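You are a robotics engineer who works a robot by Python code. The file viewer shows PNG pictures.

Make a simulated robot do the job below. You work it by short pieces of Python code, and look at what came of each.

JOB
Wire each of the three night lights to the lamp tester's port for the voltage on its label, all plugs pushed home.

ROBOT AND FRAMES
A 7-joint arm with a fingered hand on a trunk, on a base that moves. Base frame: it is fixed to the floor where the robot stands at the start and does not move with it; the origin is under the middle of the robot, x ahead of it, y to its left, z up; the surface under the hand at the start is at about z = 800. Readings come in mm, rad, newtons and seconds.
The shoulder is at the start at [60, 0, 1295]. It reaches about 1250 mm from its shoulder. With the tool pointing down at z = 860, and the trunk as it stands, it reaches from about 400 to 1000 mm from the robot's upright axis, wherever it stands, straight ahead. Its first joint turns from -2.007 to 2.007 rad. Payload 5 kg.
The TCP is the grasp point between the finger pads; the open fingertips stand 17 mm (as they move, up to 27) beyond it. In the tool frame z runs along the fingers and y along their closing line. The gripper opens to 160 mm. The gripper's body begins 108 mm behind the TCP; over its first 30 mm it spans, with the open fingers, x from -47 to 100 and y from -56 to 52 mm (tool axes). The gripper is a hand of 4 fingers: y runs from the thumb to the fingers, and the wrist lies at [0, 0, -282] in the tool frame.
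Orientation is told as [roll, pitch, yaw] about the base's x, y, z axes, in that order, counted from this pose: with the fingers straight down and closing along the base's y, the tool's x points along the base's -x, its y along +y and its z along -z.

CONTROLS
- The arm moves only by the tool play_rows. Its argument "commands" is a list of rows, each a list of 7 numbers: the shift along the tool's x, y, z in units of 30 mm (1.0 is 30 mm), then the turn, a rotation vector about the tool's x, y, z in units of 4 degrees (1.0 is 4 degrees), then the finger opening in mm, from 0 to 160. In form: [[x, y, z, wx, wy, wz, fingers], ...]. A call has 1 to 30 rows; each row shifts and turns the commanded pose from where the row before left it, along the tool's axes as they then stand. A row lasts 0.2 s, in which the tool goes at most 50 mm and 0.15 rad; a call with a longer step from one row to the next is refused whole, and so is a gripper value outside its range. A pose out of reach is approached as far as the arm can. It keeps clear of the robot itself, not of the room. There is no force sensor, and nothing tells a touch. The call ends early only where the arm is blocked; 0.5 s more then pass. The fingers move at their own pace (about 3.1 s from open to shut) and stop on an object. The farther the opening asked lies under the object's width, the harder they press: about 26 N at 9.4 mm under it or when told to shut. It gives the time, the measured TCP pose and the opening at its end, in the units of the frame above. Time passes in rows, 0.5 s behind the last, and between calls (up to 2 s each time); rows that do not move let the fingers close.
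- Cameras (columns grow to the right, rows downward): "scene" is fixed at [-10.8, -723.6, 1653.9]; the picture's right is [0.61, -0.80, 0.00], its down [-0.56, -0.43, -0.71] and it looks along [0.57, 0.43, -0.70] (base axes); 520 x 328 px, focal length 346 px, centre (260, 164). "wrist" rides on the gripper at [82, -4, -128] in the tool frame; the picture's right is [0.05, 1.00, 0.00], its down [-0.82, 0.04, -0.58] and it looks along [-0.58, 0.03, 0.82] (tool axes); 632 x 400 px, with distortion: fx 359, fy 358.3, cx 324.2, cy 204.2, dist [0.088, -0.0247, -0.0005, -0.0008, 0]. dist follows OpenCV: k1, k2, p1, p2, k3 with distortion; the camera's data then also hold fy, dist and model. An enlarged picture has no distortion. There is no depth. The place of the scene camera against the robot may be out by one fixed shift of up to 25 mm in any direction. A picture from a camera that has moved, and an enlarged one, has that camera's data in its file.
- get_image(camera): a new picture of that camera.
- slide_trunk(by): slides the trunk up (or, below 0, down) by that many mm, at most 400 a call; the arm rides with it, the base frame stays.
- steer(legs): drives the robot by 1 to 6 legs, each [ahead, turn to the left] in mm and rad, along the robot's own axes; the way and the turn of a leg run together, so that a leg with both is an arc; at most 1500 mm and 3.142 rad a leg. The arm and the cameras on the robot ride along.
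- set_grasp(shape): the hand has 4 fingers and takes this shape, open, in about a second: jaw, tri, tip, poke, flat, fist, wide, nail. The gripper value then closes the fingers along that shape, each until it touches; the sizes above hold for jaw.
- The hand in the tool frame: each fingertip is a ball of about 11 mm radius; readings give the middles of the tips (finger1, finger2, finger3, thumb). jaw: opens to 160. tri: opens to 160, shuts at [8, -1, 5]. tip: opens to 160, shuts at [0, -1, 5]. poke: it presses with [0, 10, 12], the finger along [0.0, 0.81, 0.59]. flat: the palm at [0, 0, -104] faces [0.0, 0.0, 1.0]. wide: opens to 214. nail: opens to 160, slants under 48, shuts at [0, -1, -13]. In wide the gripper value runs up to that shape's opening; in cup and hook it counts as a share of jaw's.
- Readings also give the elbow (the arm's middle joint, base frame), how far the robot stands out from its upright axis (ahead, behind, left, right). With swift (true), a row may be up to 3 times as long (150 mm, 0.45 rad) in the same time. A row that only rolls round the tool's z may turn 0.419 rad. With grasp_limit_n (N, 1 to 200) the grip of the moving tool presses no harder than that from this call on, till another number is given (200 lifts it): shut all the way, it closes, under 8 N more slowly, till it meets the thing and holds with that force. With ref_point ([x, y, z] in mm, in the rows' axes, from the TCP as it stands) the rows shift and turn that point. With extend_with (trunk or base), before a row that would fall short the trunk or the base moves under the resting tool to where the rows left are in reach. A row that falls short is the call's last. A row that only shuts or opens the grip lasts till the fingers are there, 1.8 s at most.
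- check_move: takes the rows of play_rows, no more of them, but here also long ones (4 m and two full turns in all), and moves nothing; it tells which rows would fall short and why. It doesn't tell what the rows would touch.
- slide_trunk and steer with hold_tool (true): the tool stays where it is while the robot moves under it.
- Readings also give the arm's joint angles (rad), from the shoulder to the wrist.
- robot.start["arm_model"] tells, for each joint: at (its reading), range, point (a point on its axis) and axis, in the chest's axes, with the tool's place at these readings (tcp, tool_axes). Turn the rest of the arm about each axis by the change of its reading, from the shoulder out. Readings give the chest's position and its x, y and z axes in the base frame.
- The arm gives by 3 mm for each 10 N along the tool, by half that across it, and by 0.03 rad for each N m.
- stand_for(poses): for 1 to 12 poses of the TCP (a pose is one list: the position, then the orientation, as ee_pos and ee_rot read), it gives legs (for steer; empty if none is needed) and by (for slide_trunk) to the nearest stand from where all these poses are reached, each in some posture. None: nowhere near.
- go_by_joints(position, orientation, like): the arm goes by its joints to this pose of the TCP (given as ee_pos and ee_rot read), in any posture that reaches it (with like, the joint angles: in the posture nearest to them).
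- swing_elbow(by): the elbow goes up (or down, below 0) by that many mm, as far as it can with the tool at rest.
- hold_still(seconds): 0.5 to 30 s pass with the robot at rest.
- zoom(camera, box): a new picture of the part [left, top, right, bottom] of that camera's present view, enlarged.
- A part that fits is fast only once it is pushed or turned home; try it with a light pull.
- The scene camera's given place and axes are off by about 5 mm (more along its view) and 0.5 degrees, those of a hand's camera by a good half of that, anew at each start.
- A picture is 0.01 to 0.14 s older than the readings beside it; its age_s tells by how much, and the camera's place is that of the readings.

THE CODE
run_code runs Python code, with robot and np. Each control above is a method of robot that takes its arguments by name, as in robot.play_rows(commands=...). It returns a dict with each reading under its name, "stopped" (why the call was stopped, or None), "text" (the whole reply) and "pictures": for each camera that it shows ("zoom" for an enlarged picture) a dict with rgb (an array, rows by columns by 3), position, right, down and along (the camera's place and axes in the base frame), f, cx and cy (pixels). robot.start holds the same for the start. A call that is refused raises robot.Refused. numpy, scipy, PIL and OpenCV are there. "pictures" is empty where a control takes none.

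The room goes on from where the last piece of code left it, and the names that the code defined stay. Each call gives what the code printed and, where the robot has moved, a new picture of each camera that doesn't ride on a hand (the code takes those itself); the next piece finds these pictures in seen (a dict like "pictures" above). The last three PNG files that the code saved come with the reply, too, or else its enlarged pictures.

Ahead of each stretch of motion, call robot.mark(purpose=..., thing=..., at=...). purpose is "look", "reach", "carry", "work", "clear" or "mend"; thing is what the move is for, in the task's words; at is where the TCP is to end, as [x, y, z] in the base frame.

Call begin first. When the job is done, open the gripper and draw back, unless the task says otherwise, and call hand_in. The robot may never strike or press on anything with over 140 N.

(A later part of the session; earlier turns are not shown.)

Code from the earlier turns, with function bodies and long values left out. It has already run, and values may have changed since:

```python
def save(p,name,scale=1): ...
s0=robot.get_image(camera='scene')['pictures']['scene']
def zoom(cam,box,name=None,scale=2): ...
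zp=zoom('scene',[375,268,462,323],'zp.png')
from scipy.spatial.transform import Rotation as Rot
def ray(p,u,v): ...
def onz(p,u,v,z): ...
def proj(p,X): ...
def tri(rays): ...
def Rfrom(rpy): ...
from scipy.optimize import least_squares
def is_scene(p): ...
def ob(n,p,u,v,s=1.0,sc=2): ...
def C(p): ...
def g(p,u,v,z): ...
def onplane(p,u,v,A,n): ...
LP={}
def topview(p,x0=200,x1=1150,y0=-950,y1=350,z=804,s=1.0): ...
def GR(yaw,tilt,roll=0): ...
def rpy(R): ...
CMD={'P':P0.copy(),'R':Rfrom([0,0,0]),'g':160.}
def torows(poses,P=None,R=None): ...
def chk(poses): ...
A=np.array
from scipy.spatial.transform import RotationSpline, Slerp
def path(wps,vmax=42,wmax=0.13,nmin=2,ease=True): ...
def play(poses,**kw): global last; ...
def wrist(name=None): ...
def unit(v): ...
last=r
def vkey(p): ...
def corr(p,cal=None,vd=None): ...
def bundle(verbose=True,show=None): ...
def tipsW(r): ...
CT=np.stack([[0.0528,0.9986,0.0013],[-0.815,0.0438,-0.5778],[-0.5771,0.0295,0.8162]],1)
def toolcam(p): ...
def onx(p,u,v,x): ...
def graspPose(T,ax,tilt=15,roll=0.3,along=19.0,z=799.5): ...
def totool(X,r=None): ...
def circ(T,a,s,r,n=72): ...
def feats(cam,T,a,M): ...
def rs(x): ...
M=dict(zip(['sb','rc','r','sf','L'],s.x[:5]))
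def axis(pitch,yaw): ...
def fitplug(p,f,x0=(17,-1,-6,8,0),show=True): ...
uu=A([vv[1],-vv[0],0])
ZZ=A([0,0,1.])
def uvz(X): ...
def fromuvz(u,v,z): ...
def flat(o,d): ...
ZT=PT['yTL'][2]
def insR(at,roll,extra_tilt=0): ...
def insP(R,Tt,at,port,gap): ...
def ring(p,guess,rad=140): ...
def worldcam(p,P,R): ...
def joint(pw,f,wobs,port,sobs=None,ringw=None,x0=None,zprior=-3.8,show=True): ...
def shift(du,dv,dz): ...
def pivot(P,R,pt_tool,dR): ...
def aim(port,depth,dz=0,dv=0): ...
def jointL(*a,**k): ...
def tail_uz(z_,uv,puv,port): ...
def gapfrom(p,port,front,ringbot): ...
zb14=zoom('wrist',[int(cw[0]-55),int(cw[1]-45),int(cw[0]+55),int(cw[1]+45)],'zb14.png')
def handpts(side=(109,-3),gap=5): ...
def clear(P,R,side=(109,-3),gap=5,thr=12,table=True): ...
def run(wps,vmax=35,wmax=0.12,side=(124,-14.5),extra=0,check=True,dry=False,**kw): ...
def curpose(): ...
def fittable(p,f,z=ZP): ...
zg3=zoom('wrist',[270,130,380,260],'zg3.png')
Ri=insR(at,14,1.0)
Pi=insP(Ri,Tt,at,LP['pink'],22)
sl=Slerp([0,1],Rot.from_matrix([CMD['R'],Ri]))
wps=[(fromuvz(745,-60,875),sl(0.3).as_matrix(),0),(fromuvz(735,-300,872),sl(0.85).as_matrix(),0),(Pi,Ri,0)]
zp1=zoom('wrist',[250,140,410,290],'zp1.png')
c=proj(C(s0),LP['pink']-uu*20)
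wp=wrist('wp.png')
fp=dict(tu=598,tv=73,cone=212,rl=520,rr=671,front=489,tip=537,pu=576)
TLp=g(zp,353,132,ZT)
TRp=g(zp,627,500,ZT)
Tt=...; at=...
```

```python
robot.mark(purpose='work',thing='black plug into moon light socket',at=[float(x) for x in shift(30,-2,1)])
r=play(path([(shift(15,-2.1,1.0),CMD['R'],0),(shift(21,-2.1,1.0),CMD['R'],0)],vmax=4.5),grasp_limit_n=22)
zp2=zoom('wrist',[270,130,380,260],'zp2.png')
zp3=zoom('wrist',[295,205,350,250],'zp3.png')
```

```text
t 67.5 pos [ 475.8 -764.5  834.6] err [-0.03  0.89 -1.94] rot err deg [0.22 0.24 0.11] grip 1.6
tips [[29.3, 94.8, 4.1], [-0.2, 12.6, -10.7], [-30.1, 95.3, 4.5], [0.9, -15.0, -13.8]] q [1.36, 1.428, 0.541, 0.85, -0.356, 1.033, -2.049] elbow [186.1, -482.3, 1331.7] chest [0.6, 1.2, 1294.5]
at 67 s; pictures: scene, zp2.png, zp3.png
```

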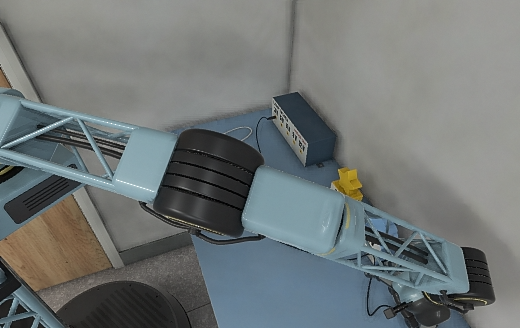

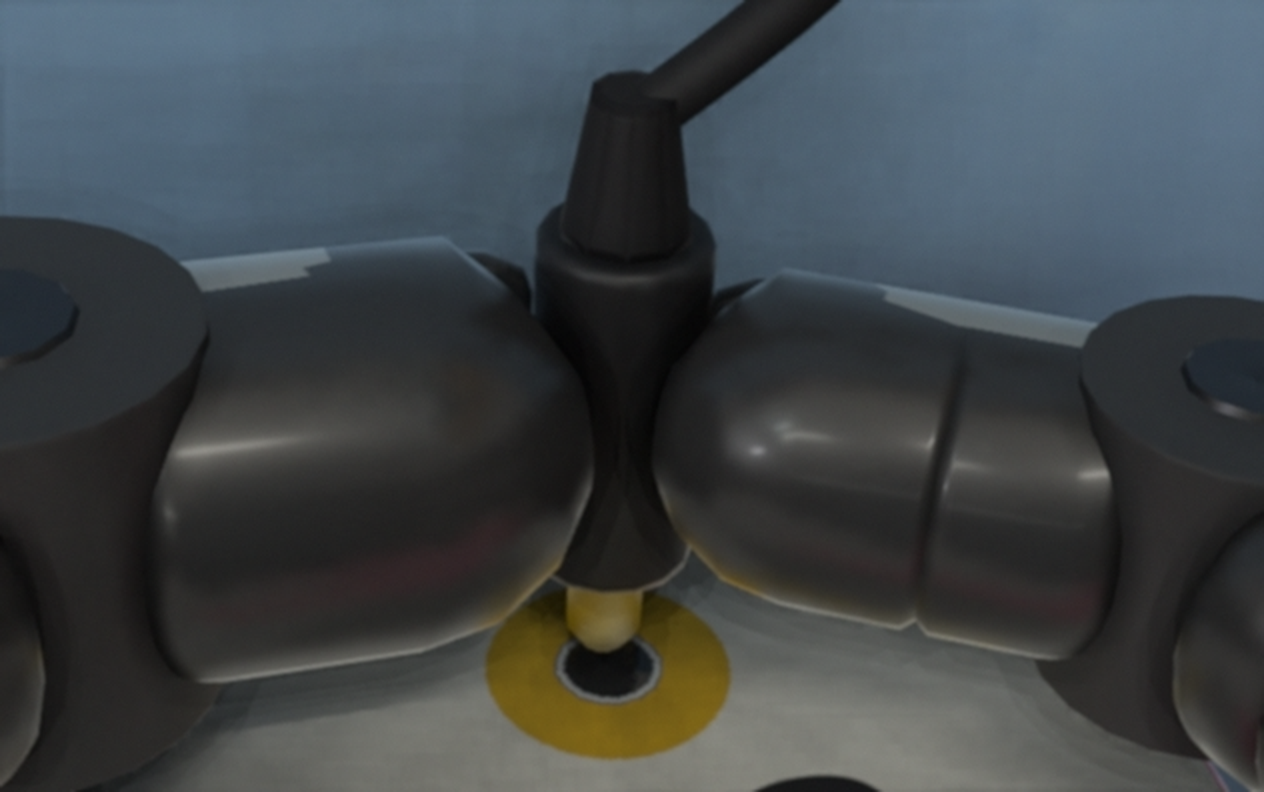

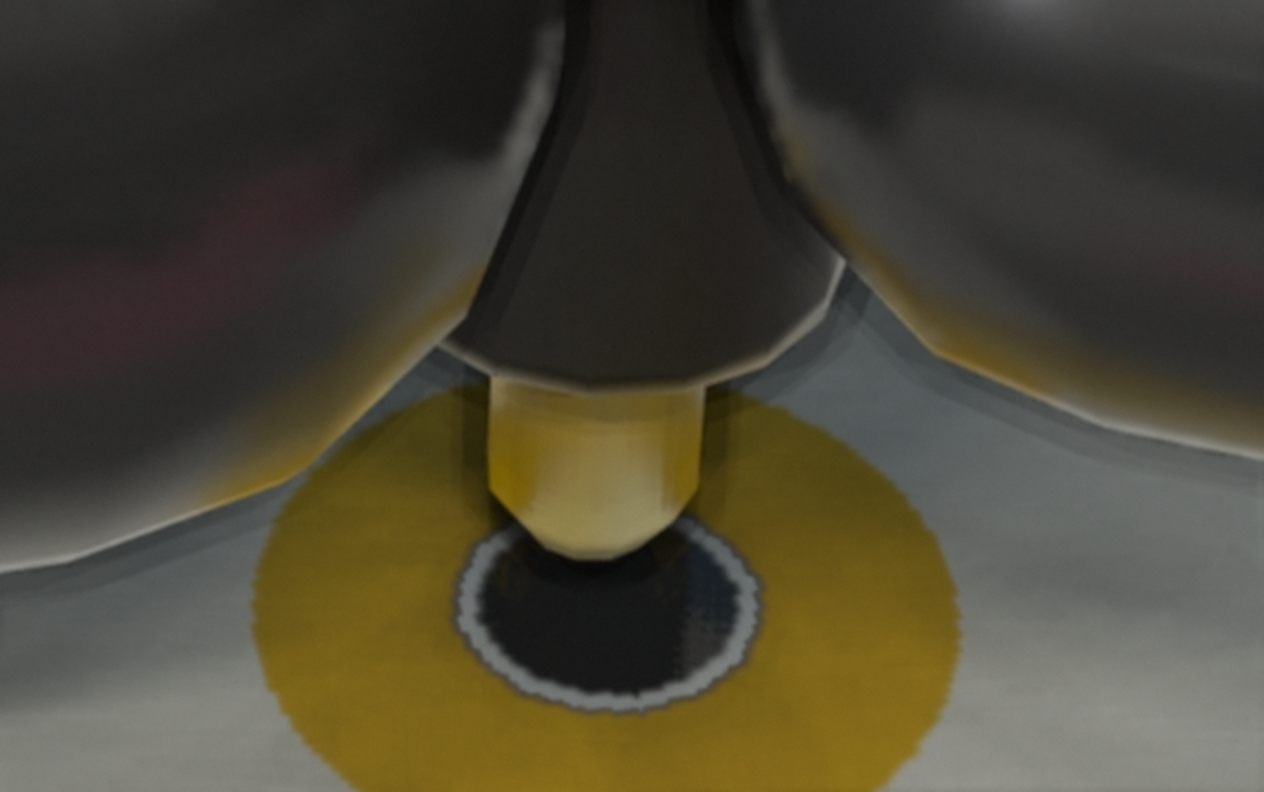

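```python
fp2=dict(tu=632,tv=94,cone=260,rl=536,rr=716,front=592,tip=654,pu=603)
Tt,at=fitplug(zp2,fp2)
def porttool(p,uv,Tt,at,gap=0.0):
    """hole centre in the tool frame, given the distance of the pin tip from the panel"""
    P,R=curpose(); n=R.T@uu; o,d=ray(toolcam(p),uv[0]/2,uv[1]/2); tip=Tt+at*M['L']
    H=o+d*((tip+n*gap-o)@n)/(d@n)
    cc=proj(toolcam(p),circ(H,n,0,8.935))*2
    print('hole (tool)',H,'tip-hole uvz',uvz(R@(tip-H)),'ring width px',round(np.ptp(cc[:,0]),1),'hole world',uvz(P+R@H),'axis dev',np.degrees(uvz(R@at)[1:]))
    return H
H=porttool(zp3,(608,608),Tt,at); print('seen ring width',960-252, uvz(LP['pink']))
print(clear(*curpose(),side=(95,4)))
zp4=zoom('wrist',[200,290,460,400],'zp4.png')
```

```text
tail [21.55 -1.24 -3.57] pitch 1.9 yaw 0.6 tip [-24.09  -0.74  -2.09] res [ 1.  -0.7  0.2 -1.4  0.2  1.6 -0.9  0.3  1.9] sd [0.5  0.09 0.93 0.59 0.24]
hole (tool) [-24.26  -0.27  -4.69] tip-hole uvz [-0.    0.18 -2.64] ring width px 699.9 hole world [ 826.39 -411.28  841.62] axis dev [-0.36  2.08]
seen ring width 708 [ 831.05 -409.89  838.36]
[('palm', 'pink_orn', 2.8), ('f3', 'pink_orn', 8.7)]
at 67 s; pictures: zp4.png
```

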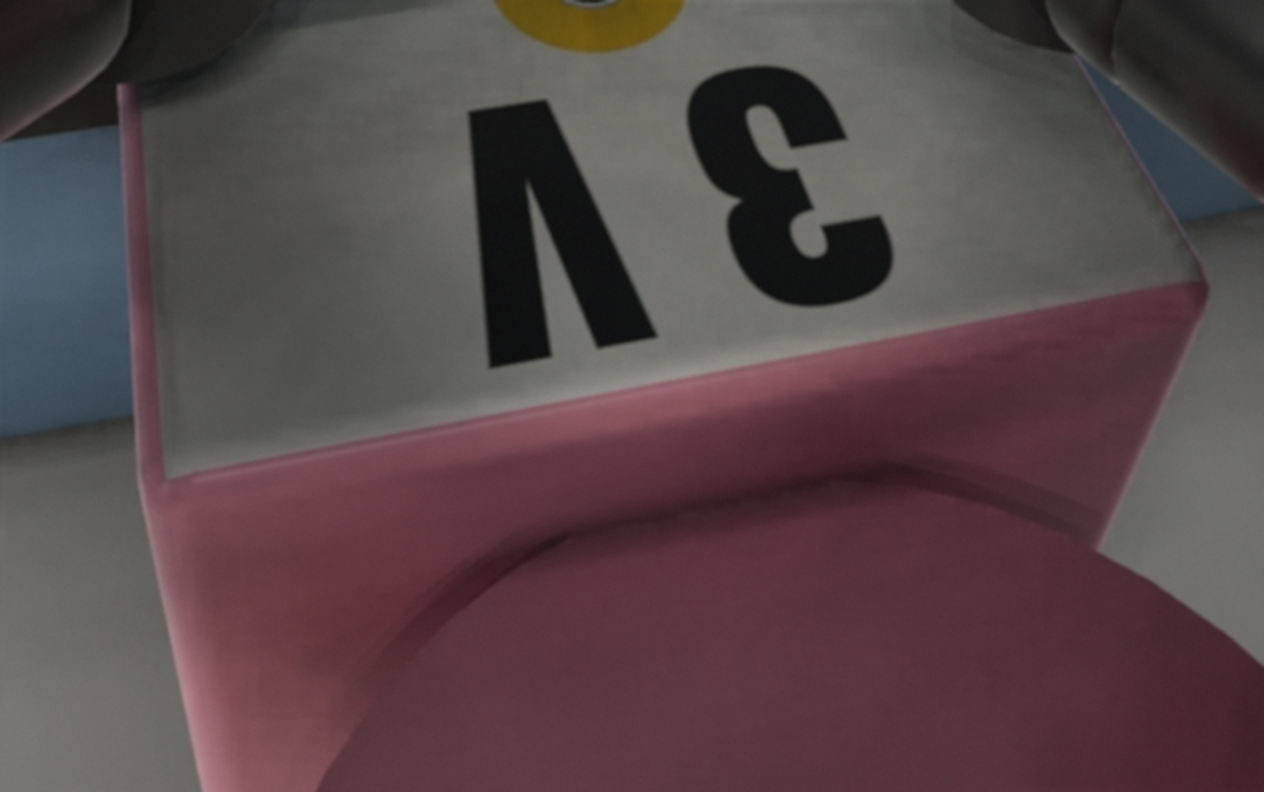

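```python
R_=CMD['R']
r=play([(shift(-1.5,0,0.5),R_,0),(shift(-1.5,-0.2,2.9),R_,0),(shift(0,-0.2,2.9),R_,0),(shift(2,-0.2,3.0),R_,0),(shift(4,-0.2,3.3),R_,0),(shift(6,-0.2,3.6),R_,0)],grasp_limit_n=24)
def lag(): print('lag uvz',uvz(A(last['ee_pos'])-CMD['P']),'rot uvz',uvz(np.degrees(Rot.from_matrix(Rfrom(last['ee_rot'])@CMD['R'].T).as_rotvec())))
lag()
zp5=zoom('wrist',[270,130,380,260],'zp5.png')
zp6=zoom('wrist',[295,205,350,250],'zp6.png')
```

```text
t 69.0 pos [ 478.6 -767.4  838.5] err [-2.27  1.26 -1.64] rot err deg [0.06 0.   0.28] grip 0.6
tips [[30.1, 94.1, 4.2], [-0.5, 10.1, -11.1], [-29.9, 95.6, 4.8], [1.0, -15.0, -12.9]] q [1.354, 1.431, 0.543, 0.834, -0.354, 1.042, -2.054] elbow [190.3, -483.4, 1326.1] chest [-0.6, 0.4, 1295.8]
lag uvz [-2.59 -0.09 -1.64] rot uvz [0.05 0.03 0.28]
at 69 s; pictures: scene, zp5.png, zp6.png
```

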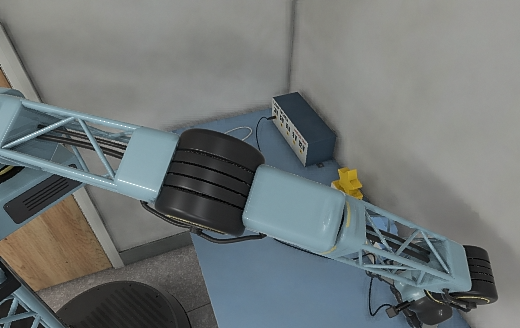

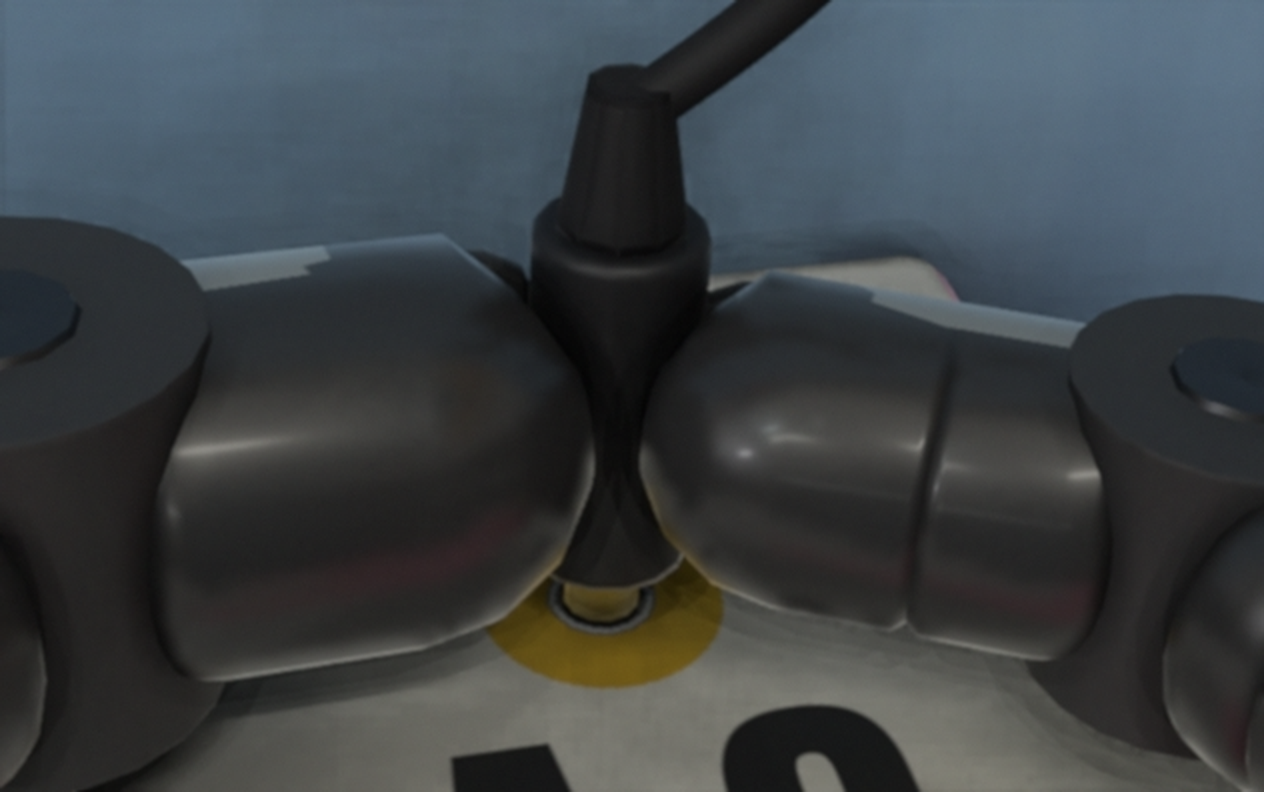

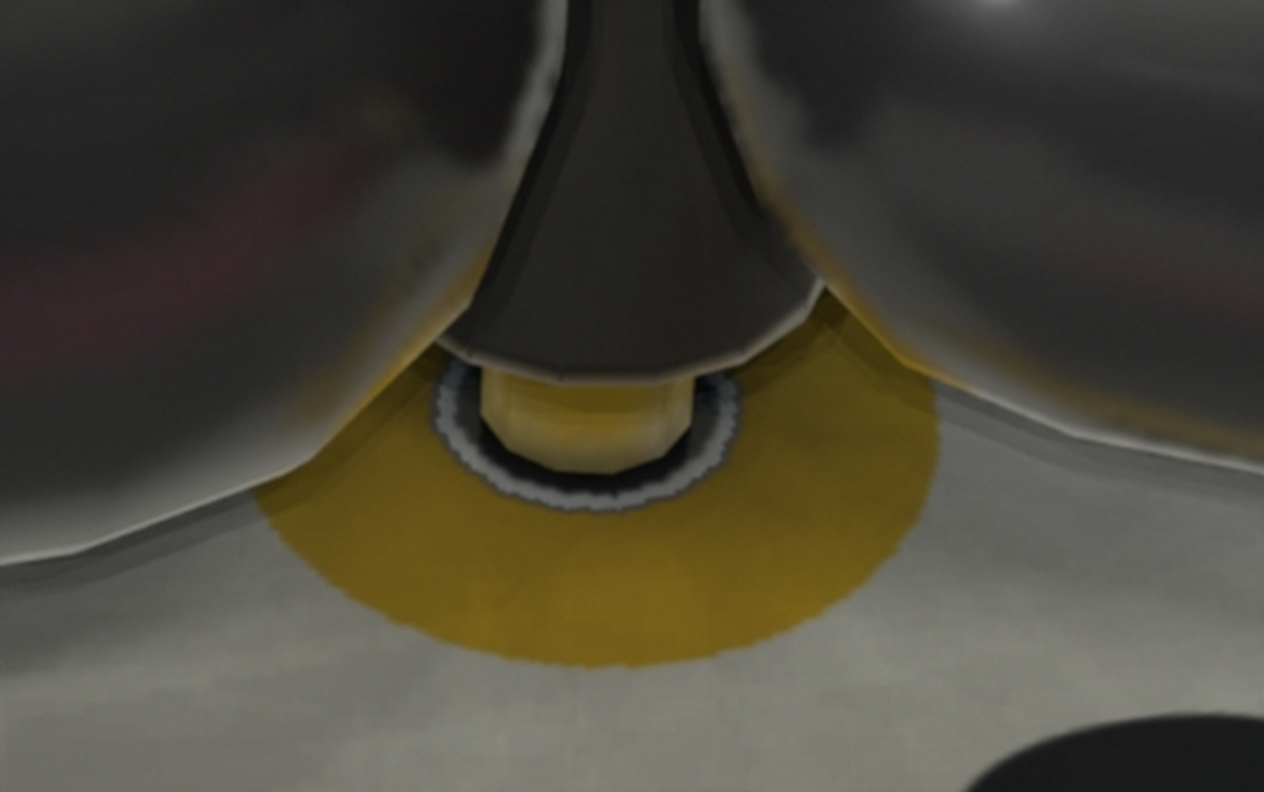

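```python
jointL(zp5,dict(tu=628,tv=87,cone=253,rl=532,rr=711,front=589,pu=603),[(zp5,fromuvz(826.4,-411.3,841.6),(602,597))],fromuvz(826.4,-411.3,841.6),ringw=(zp5,243,17.87))
print('gap',gapfrom(zp6,fromuvz(826.4,-411.3,841.6),386,668))
r=play([(shift(1.5,0,0),R_,0),(shift(3,0,0.1),R_,0),(shift(4.5,0,0.1),R_,0)])
lag()
zp7=zoom('wrist',[270,130,380,260],'zp7.png')
```

```text
dpose [0.35 0.43 0.29] [-0. -0.  0.] tail [21.96 -1.58 -3.49] pitch 1.6 yaw 1.0
res [-0.  -0.3  0.3 -0.7  0.8  0.1 -0.   0.9  0.   0.  -0.1  0.4  0.2  0.2 -0.  -0.   0. ]
tip-port (u,v,z) [3.58 0.01 0.73] axis dev deg (v,z) [0.17 2.57]
gap 6.209173015256555
t 69.9 pos [ 480.4 -768.1  837.8] err [-4.32  2.89 -2.44] rot err deg [-0.16 -0.47  0.69] grip 0.5
tips [[30.1, 94.1, 4.2], [-0.5, 10.1, -11.1], [-29.9, 95.6, 4.8], [1.0, -15.0, -12.9]] q [1.356, 1.433, 0.546, 0.834, -0.354, 1.035, -2.063] elbow [186.3, -486.2, 1328.4] chest [-1.1, 0.8, 1295.9]
lag uvz [-5.19  0.24 -2.44] rot uvz [ 0.1  -0.48  0.69]
at 70 s; pictures: scene, zp7.png
```

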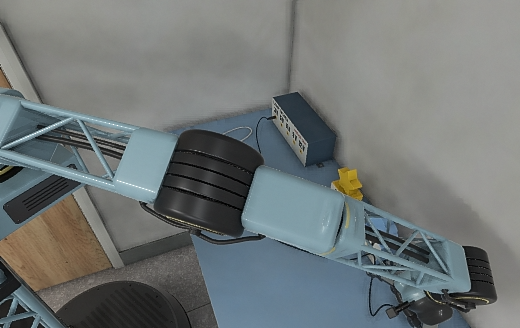

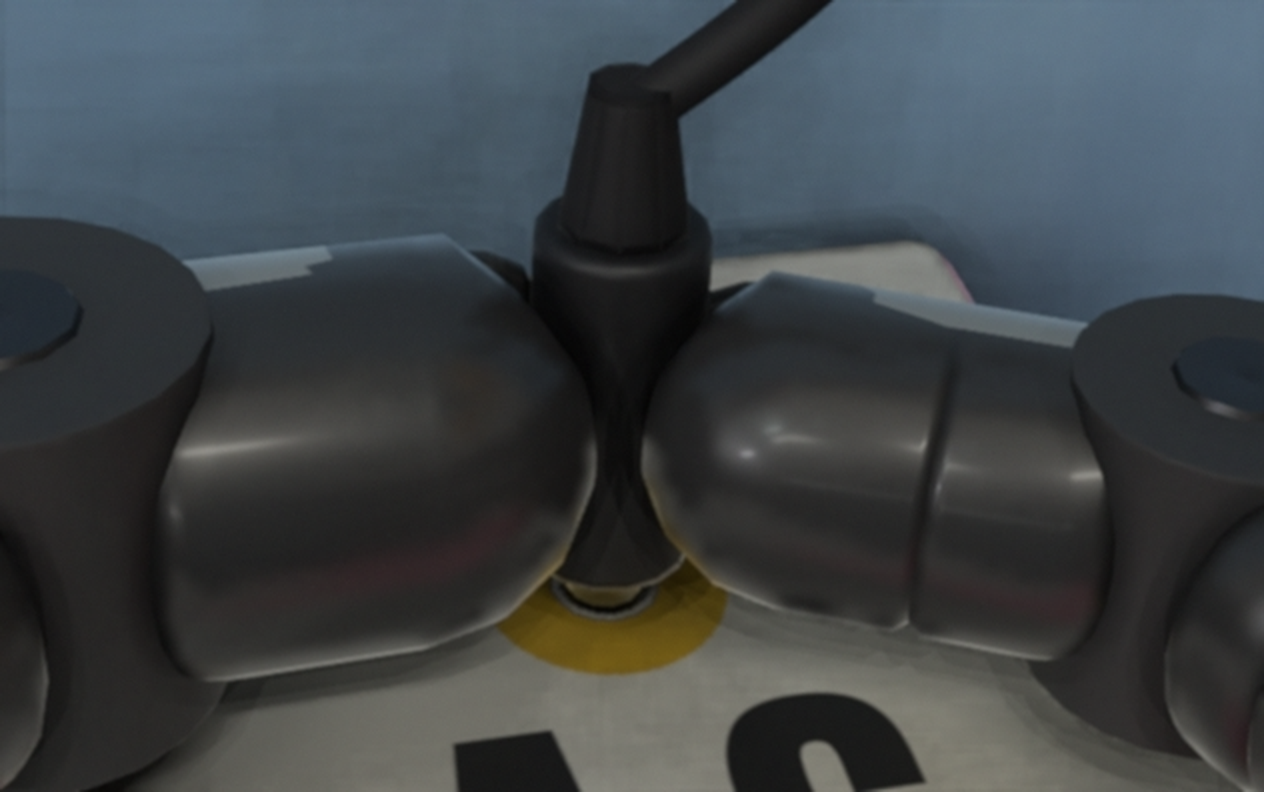

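```python
HP=fromuvz(826.4,-411.3,842.4)   # hole in command terms
BC=A([0,-1.,-12.7]); ab=axis(20,-1.5)
Rb=insR(ab,19); cb=HP+uu*(5.1-M['L']+15.5)+ZZ*(-1.2); Pb=cb-Rb@BC
print(clear(Pb+uu*1,Rb,side=(124,-14.5),gap=17),clear(Pb+uu*9,Rb,side=(95,4),gap=12))
Pa=shift(-5.3,0,-0.5)
ps=[(shift(-3,0,-0.3),R_,0),(Pa,R_,0),(Pa,R_,17)]
CMD0=dict(CMD); CMD.update(P=Pa,R=R_,g=17); ps+=path([(Pb,Rb,17)],vmax=3.5,wmax=0.055); CMD.update(CMD0)
r=play(ps)
lag()
zp8=zoom('wrist',[270,140,380,270],'zp8.png')
```

```text
[('f3', 'blue', 9.0)] [('f2', 'pink', 9.9), ('th', 'pink', 7.4)]
t 73.4 pos [ 480.9 -764.4  828.7] err [ 0.89 -0.33 -1.58] rot err deg [0.09 0.42 0.13] grip 17.8
tips [[29.5, 123.8, -15.4], [-0.4, 19.7, -11.6], [-29.7, 122.7, -13.4], [0.6, -21.1, -14.1]] q [1.545, 1.447, 0.702, 1.056, -0.328, 0.74, -2.173] elbow [101.5, -499.8, 1335.5] chest [0.3, -1.7, 1305.2]
lag uvz [ 0.93  0.17 -1.58] rot uvz [-0.14  0.4   0.13]
at 73 s; pictures: scene, zp8.png
```

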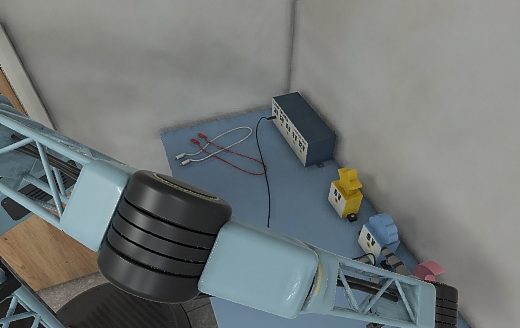

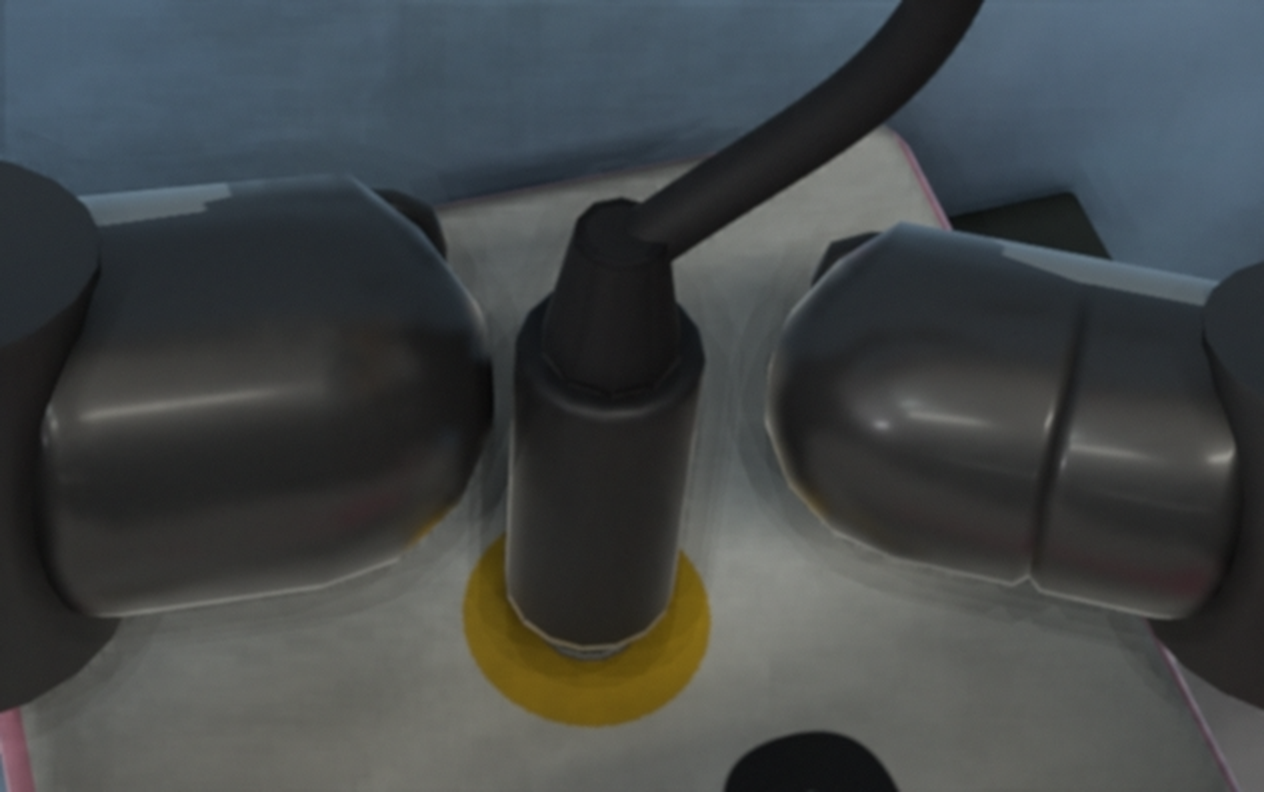

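```python
def fitinsock(p,f,ringf,x0=(14,-1,-17,20,-1)):
    """plug standing in its socket: f plug features, ringf left/right/bottom of the yellow ring; all in the tool frame"""
    cam=toolcam(p); P,R=curpose(); n=R.T@uu
    def rs(x):
        T=x[:3];a=axis(x[3],x[4]); F=feats(cam,T,a,M); H=T+a*(M['L']-x[5])
        cc=proj(cam,circ(H,n,0,8.935))*2; G=dict(l=cc[:,0].min(),r=cc[:,0].max(),b=cc[:,1].max())
        return [(F[k]-f[k])/2 for k in f]+[(G[k]-ringf[k])/1.5 for k in ringf]+list(np.degrees(uvz(R@a)[1:])/4)
    s=least_squares(rs,list(x0)+[5]); x=s.x; T=x[:3]; a=axis(x[3],x[4]); sd=np.sqrt(np.diag(np.linalg.inv(s.jac.T@s.jac)))
    tp=A(last['fingertips'])[[1,3]]; bc=np.mean(tp,0); bc[1]+=0.8; al=(bc-T)@a
    print('tail',T,'pitch %.1f yaw %.1f depth %.1f'%tuple(x[3:]),'sd',sd,'res',np.round(s.fun,1))
    print('axis dev (v,z)',np.degrees(uvz(R@a)[1:]),'pads at s=%.1f'%al,'pads minus axis uvz',uvz(R@(bc-T-a*al)),'hole world',uvz(P+R@(T+a*(M['L']-x[5]))))
    return T,a,x[5]
fitinsock(zp8,dict(tu=617,tv=232,cone=396,rl=515,rr=704,front=650),dict(l=464,r=711,b=727))
```

```text
tail [ 15.65  -1.84 -17.68] pitch 15.2 yaw 0.1 depth 5.6 sd [0.66 0.09 1.05 0.62 0.17 0.4 ] res [ 0.3 -0.1  0.2 -0.5  0.1 -0.1  0.2 -0.1 -0.  -0.   1.2]
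axis dev (v,z) [-0.   4.8] pads at s=16.3 pads minus axis uvz [-0.01  2.01  0.08] hole world [ 825.4  -412.21  842.81]
at 73 s; pictures: none, as the robot has not moved
```

```python
R_=CMD['R']
ps=[(shift(0,-1.4,-0.4),R_,0)]*4+[(shift(0.5,-1.4,1.0),R_,0),(shift(2,-1.4,1.4),R_,0),(shift(4,-1.4,1.7),R_,0),(shift(6,-1.4,1.9),R_,0),(shift(8,-1.4,2.0),R_,0)]
r=play(ps,grasp_limit_n=24); lag()
zp9=zoom('wrist',[270,140,380,270],'zp9.png')
zp10=zoom('wrist',[295,205,350,250],'zp10.png')
```

```text
t 75.7 pos [ 484.6 -767.8  829.8] err [-1.54  1.6  -2.48] rot err deg [0.06 0.37 0.18] grip 8.0
tips [[30.0, 94.5, 3.9], [-0.1, 13.3, -12.8], [-30.3, 103.8, 2.0], [-0.3, -15.9, -15.3]] q [1.536, 1.454, 0.703, 1.031, -0.326, 0.754, -2.175] elbow [103.1, -496.6, 1329.9] chest [-0.0, 0.2, 1305.8]
lag uvz [-2.14  0.57 -2.48] rot uvz [-0.14  0.35  0.18]
at 76 s; pictures: scene, zp9.png, zp10.png
```

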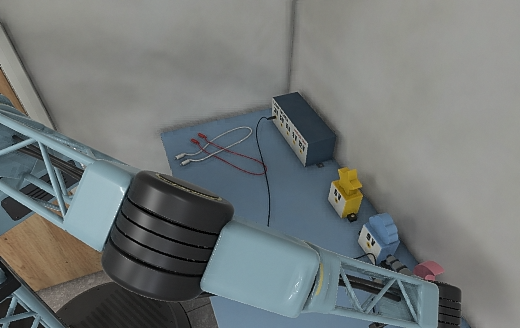

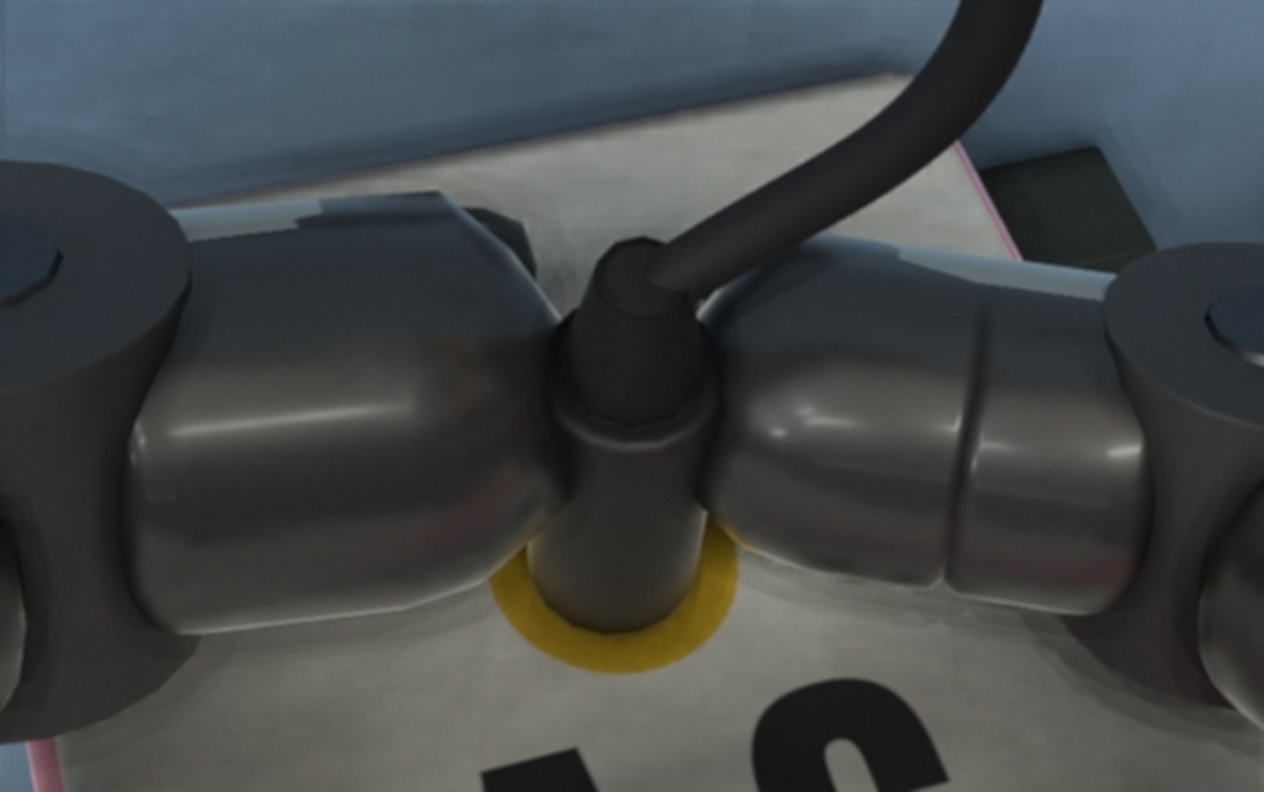

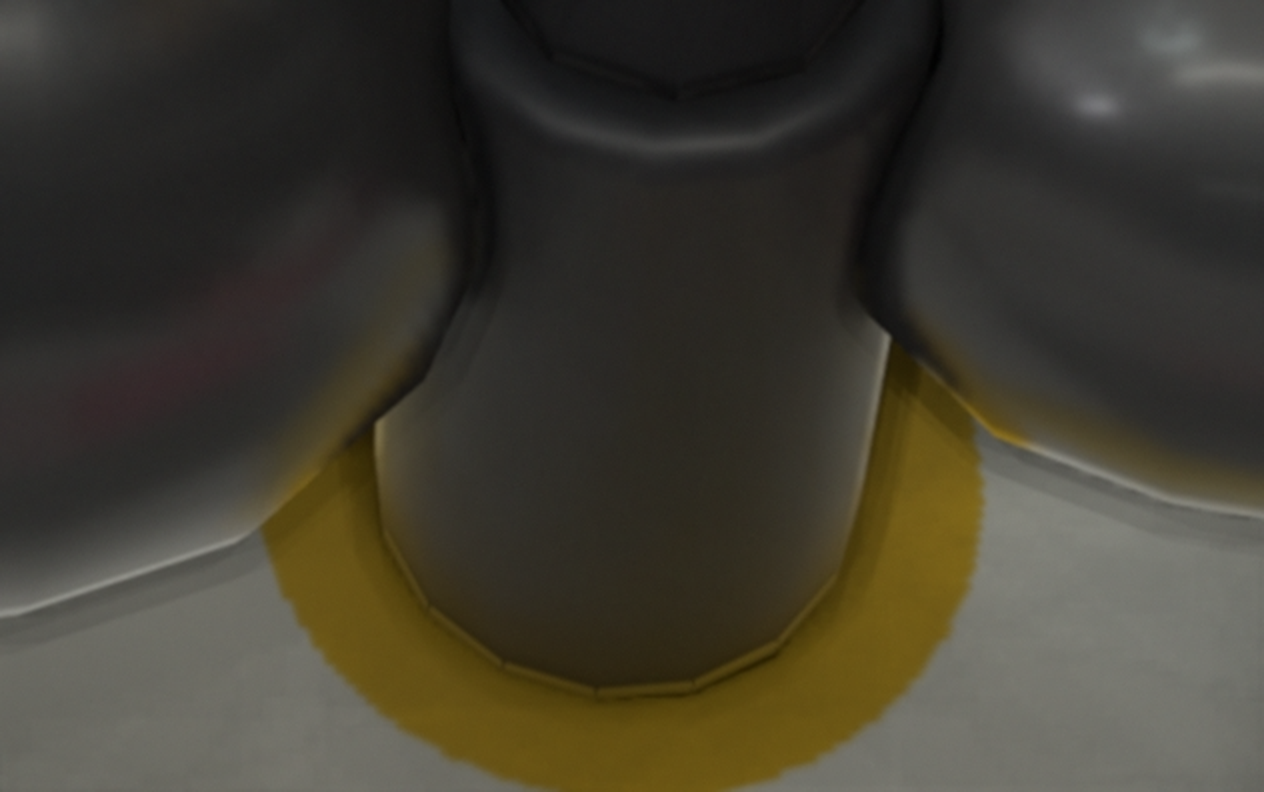

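```python
fitinsock(zp9,dict(tu=640,tv=277,cone=428,rl=553,rr=724,front=634),dict(l=489,r=738,b=674))
print('gap',gapfrom(zp9,fromuvz(825.4,-412.2,842.8),634,674))
_l,_c=last,dict(CMD)
last={'ee_pos':[852.5,-70.,887.],'ee_rot':None,'fingertips':_l['fingertips']}
Rz=np.stack([zb14['right'],zb14['down'],zb14['along']],1)@CT.T; last['ee_rot']=rpy(Rz); CMD.update(P=A(last['ee_pos']),R=Rz)
fitinsock(zb14,dict(tu=637,tv=128,cone=287,rl=543,rr=717,front=615),dict(l=473,r=726,b=658),x0=(-5,0,40,0,0))
last=_l; CMD.update(_c)
```

```text
tail [ 11.51   0.03 -15.86] pitch 21.2 yaw 0.0 depth 10.1 sd [0.68 0.1  1.04 0.54 0.21 0.42] res [ 2.4 -0.1 -0.1 -4.9  1.5  0.8  2.7 -1.9 -0.4  0.5 -0.2]
axis dev (v,z) [ 1.92 -0.82] pads at s=11.6 pads minus axis uvz [ 0.08 -1.32  2.23] hole world [ 831.97 -410.24  840.83]
gap -0.6470901235092033
tail [-26.51   3.44  45.72] pitch -1.2 yaw -0.7 depth 8.8 sd [0.99 0.12 1.51 0.95 0.2  0.28] res [ 1.3 -0.1  0.1 -1.6 -0.2  0.   0.7 -0.3  0.  -0.6  0.4]
axis dev (v,z) [-2.32  1.42] pads at s=-25.0 pads minus axis uvz [ -2.01 -13.65  58.88] hole world [829.95 388.79 843.45]
at 76 s; pictures: none, as the robot has not moved
```

```python
r=play([(shift(-2,0,-0.6),R_,0),(shift(-3.8,0,-1.0),R_,0)]); lag()
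zp11=zoom('wrist',[270,140,380,270],'zp11.png')
robot.mark(purpose='clear',thing='black plug in moon light',at=[float(x) for x in shift(-45,0,50)])
P_=shift(1,0,0)
r=play([(P_,R_,18),(P_,R_,18)],grasp_limit_n=6)
r=run([(shift(-10,-1,24),R_,17),(shift(-40,0,48),R_,17)],vmax=14)
cw=proj(C(wrist('wq.png')),fromuvz(812,-411,842)); print(cw)
zp12=zoom('wrist',[int(cw[0]-55),int(cw[1]-45),int(cw[0]+55),int(cw[1]+45)],'zp12.png')
```

```text
t 76.2 pos [ 484.4 -767.3  829.7] err [ 1.52  0.14 -1.58] rot err deg [0.06 0.37 0.18] grip 7.7
tips [[29.4, 94.2, 4.1], [-0.1, 13.3, -12.8], [-30.3, 103.8, 2.0], [-0.3, -15.9, -15.3]] q [1.538, 1.452, 0.703, 1.037, -0.326, 0.75, -2.175] elbow [107.8, -498.8, 1331.6] chest [0.5, 0.0, 1305.8]
lag uvz [ 1.23  0.9  -1.58] rot uvz [-0.14  0.35  0.18]
t 77.9 pos [ 484.2 -768.2  830.2] err [ 0.46 -0.25 -1.08] rot err deg [0.06 0.37 0.18] grip 17.3
tips [[29.7, 122.5, -13.5], [0.4, 18.2, -11.1], [-29.5, 118.0, -8.6], [-0.1, -22.4, -13.5]] q [1.534, 1.454, 0.703, 1.031, -0.326, 0.754, -2.175] elbow [105.0, -495.8, 1332.0] chest [0.4, 0.1, 1305.8]
6 rows; near: {}
t 79.6 pos [ 450.4 -746.7  878.7] err [ 0.91  0.59 -0.58] rot err deg [ 0.27 -0.07  0.1 ] grip 17.3
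tips [[30.3, 124.2, -14.3], [-0.3, 18.7, -11.4], [-30.0, 120.5, -12.2], [-0.1, -22.4, -13.5]] q [1.621, 1.335, 0.712, 1.222, -0.318, 0.71, -2.161] elbow [62.7, -496.3, 1390.3] chest [0.3, 0.1, 1305.8]
[293.25 181.93]
at 80 s; pictures: scene, zp11.png, wq.png, zp12.png
```

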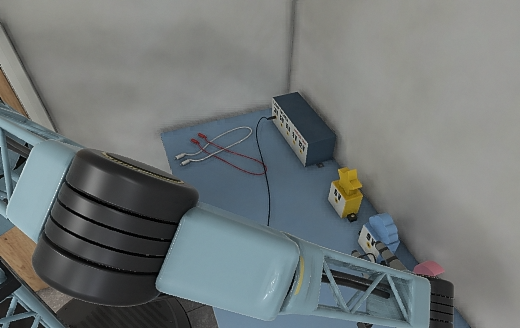

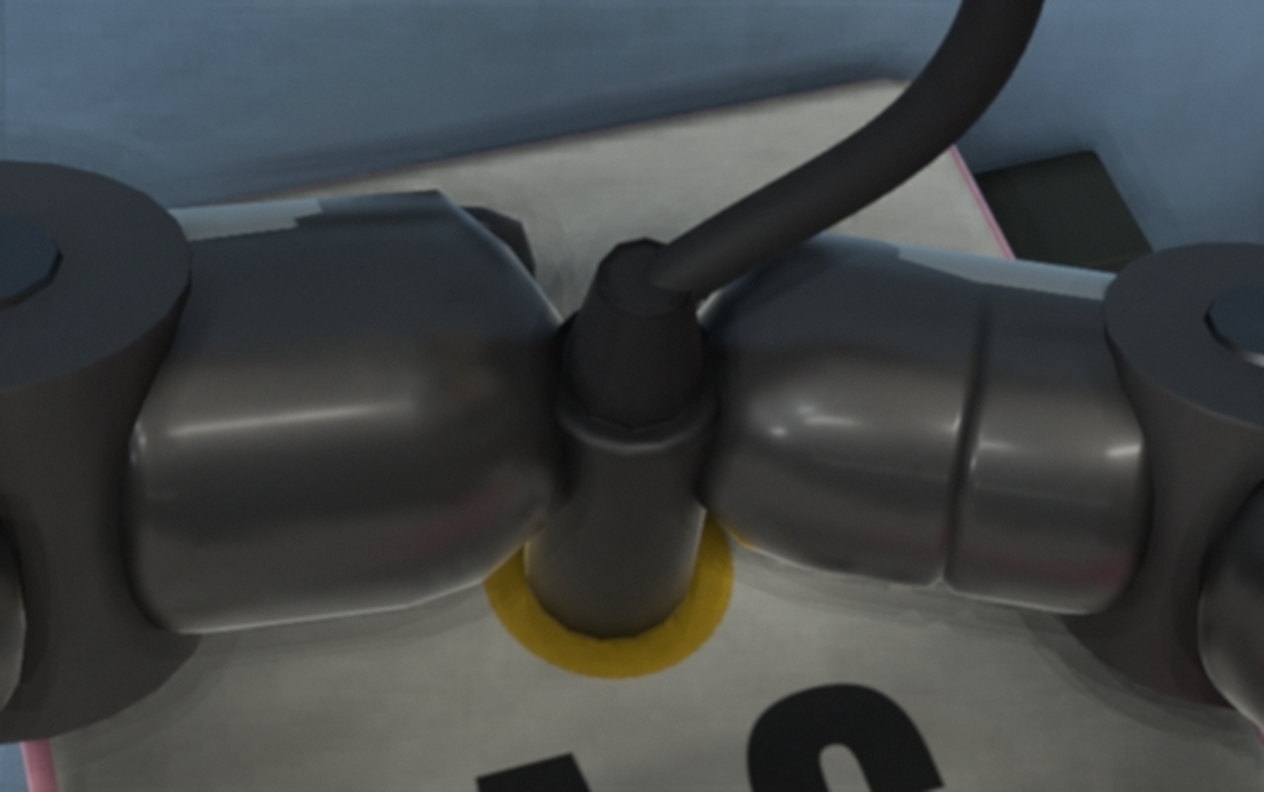

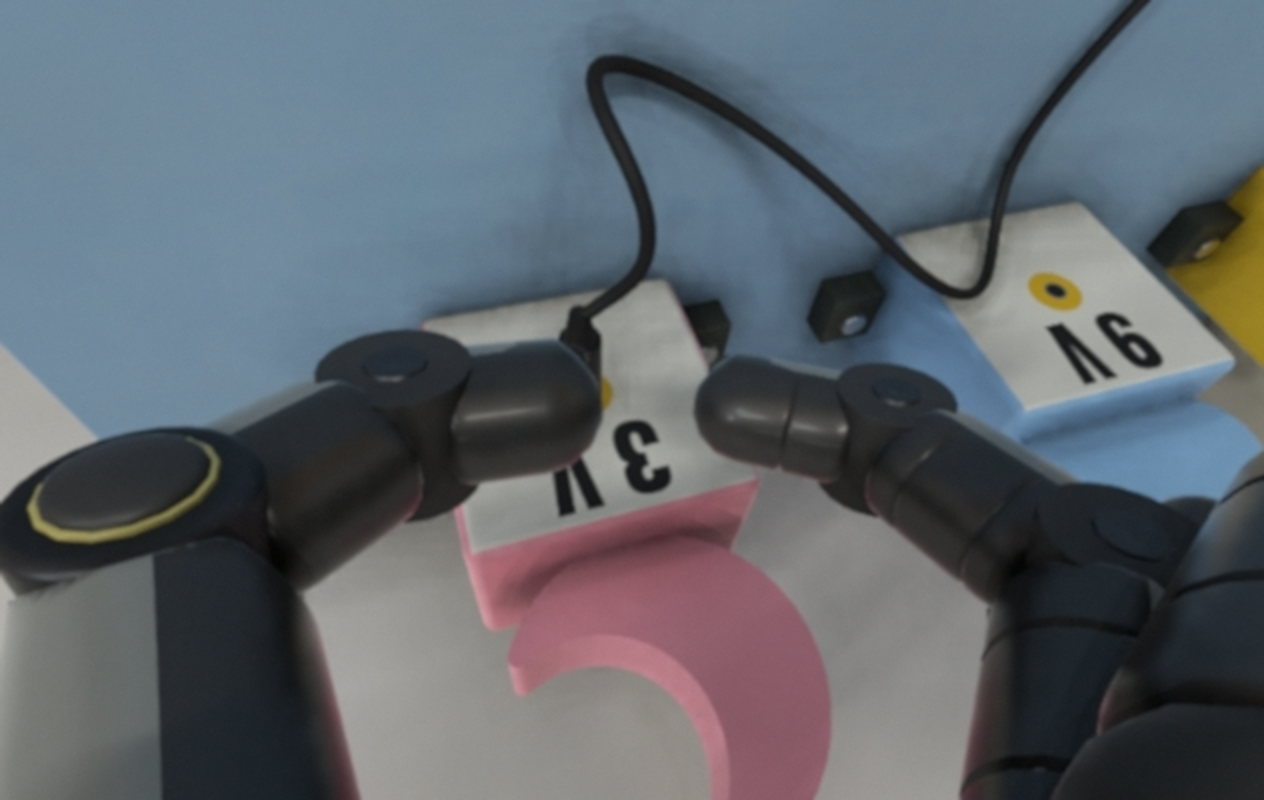

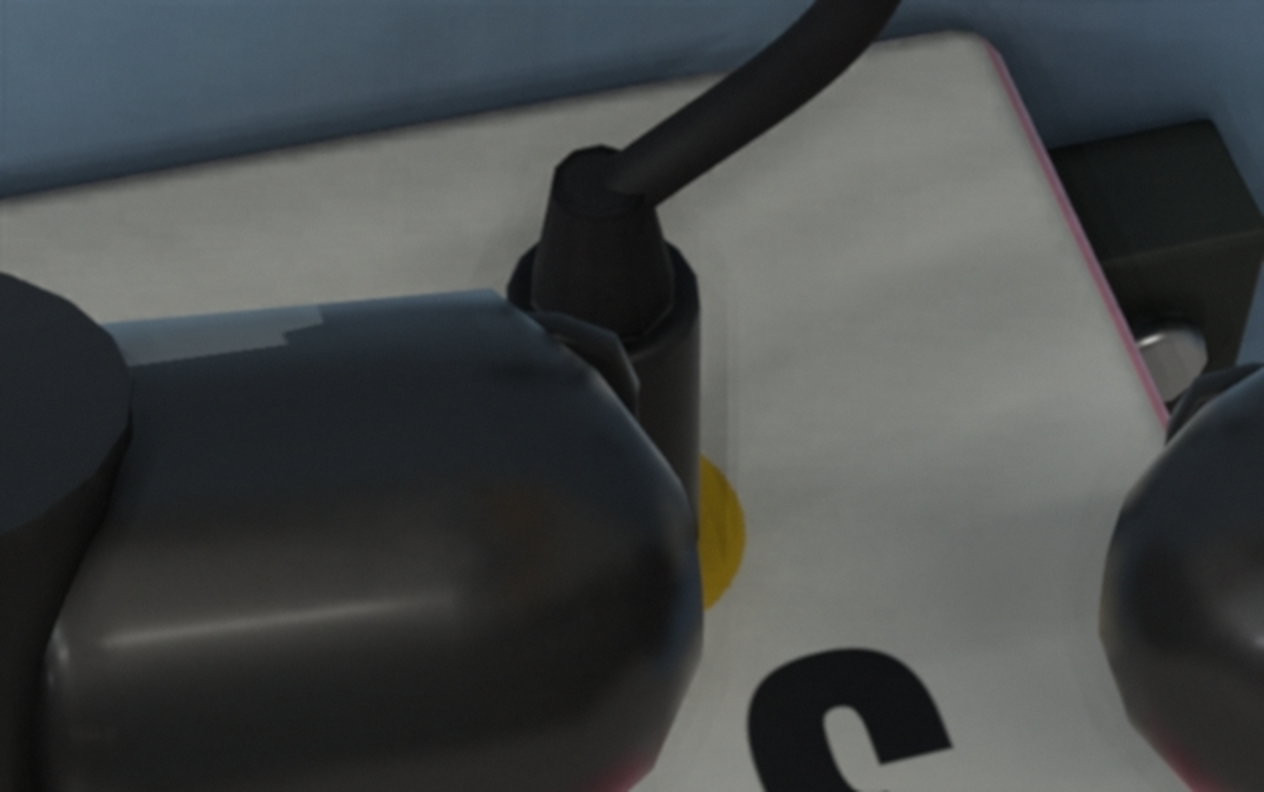

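```python
H3=fromuvz(830.7,387.9,842.2)
Rb=insR(ab,10); Pb=H3+uu*(-37.1+16)-Rb@BC
print(clear(Pb,Rb,side=(124,-14.5),gap=17),clear(Pb+uu*4,Rb,side=(95,4),gap=12))
robot.mark(purpose='mend',thing='black plug in tester 3 V port',at=[float(x) for x in Pb])
up=-Rb[:,2]
wps=[(fromuvz(745,-300,905),CMD['R'],18),(fromuvz(745,270,905),Rb,18),(Pb+up*34-uu*2,Rb,18),(Pb,Rb,18)]
run(wps,vmax=42,dry=True)
ps=path(wps[:3],vmax=42); CMD0=dict(CMD); CMD.update(P=ps[-1][0],R=Rb,g=18); ps+=path([wps[3]],vmax=9); CMD.update(CMD0)
r=play(ps); lag()
zq1=zoom('wrist',[270,140,380,270],'zq1.png')
```

```text
[('f1', 'wall', 6.8), ('f3', 'wall', 8.9), ('f2', 'tester', 10.2), ('th', 'tester', 7.6)] [('f3', 'tester', 5.4), ('f2', 'tester', 6.1), ('th', 'tester', 3.7)]
22 rows; near: {('f1', 'wall'): 6.8, ('th', 'tester'): 7.6}
every row is in reach
fingertips at the last pose, as now bent (base frame): [[931.0, 37.0, 854.0], [905.0, -68.0, 844.0], [977.0, 4.0, 872.0], [884.0, -103.0, 839.0]]
t 85.2 pos [899.6 -84.8 830.4] err [ 0.66  0.69 -0.24] rot err deg [ 0.06 -0.03 -0.2 ] grip 17.3
tips [[30.3, 124.2, -14.3], [-0.3, 18.7, -11.4], [-30.0, 120.5, -12.2], [-0.1, -22.4, -13.5]] q [0.098, 1.134, -0.01, 1.489, 0.164, 0.126, -1.281] elbow [529.4, -45.0, 1469.7] chest [0.1, -0.2, 1297.5]
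lag uvz [ 0.21  0.93 -0.24] rot uvz [ 0.07  0.   -0.2 ]
at 85 s; pictures: scene, zq1.png
```

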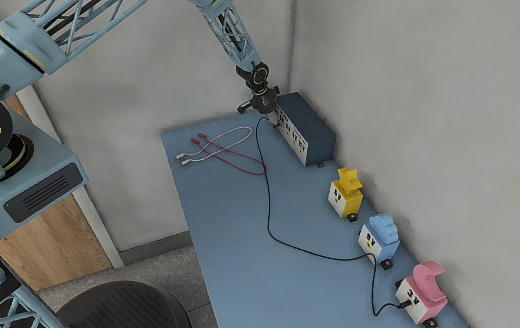

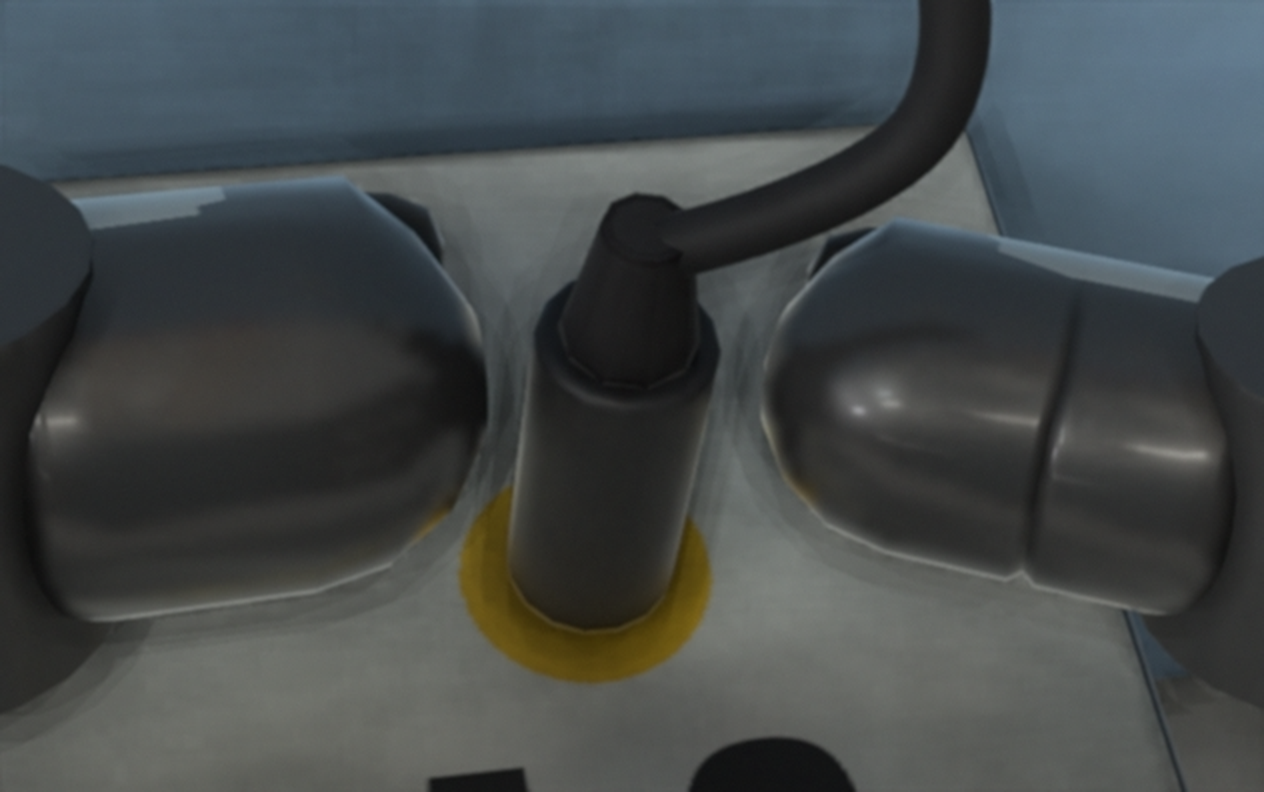

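```python
fitinsock(zq1,dict(tu=642,tv=228,cone=388,rl=535,rr=720,front=632),dict(l=459,r=712,b=683))
R_=CMD['R']
ps=[(shift(0,0,0),R_,0)]*4+[(shift(0.5,-0.7,0.3),R_,0),(shift(2,-0.8,0.5),R_,0),(shift(3.5,-0.8,0.7),R_,0),(shift(5,-0.8,0.9),R_,0)]
r=play(ps,grasp_limit_n=24); lag()
zq2=zoom('wrist',[270,140,380,270],'zq2.png')
```

```text
tail [ 16.08  -0.33 -17.69] pitch 17.0 yaw -2.8 depth 8.9 sd [0.63 0.1  1.01 0.59 0.2  0.37] res [ 1.  -0.6  0.7 -1.8  0.4  0.1  1.2 -0.9 -0.1 -0.5  0.7]
axis dev (v,z) [-1.92  2.7 ] pads at s=17.1 pads minus axis uvz [ 0.02  0.15 -0.22] hole world [829.59 387.54 843.05]
t 87.7 pos [900.7 -85.8 829.6] err [-2.1   2.96 -1.94] rot err deg [0.15 0.11 0.03] grip 6.8
tips [[29.7, 96.7, 4.1], [0.2, 12.4, -13.1], [-30.5, 102.2, 1.7], [0.5, -16.2, -15.0]] q [0.099, 1.136, -0.01, 1.485, 0.162, 0.131, -1.281] elbow [528.6, -46.7, 1469.1] chest [-0.4, -0.0, 1297.4]
lag uvz [-3.33  1.45 -1.94] rot uvz [0.08 0.17 0.03]
at 88 s; pictures: scene, zq2.png
```

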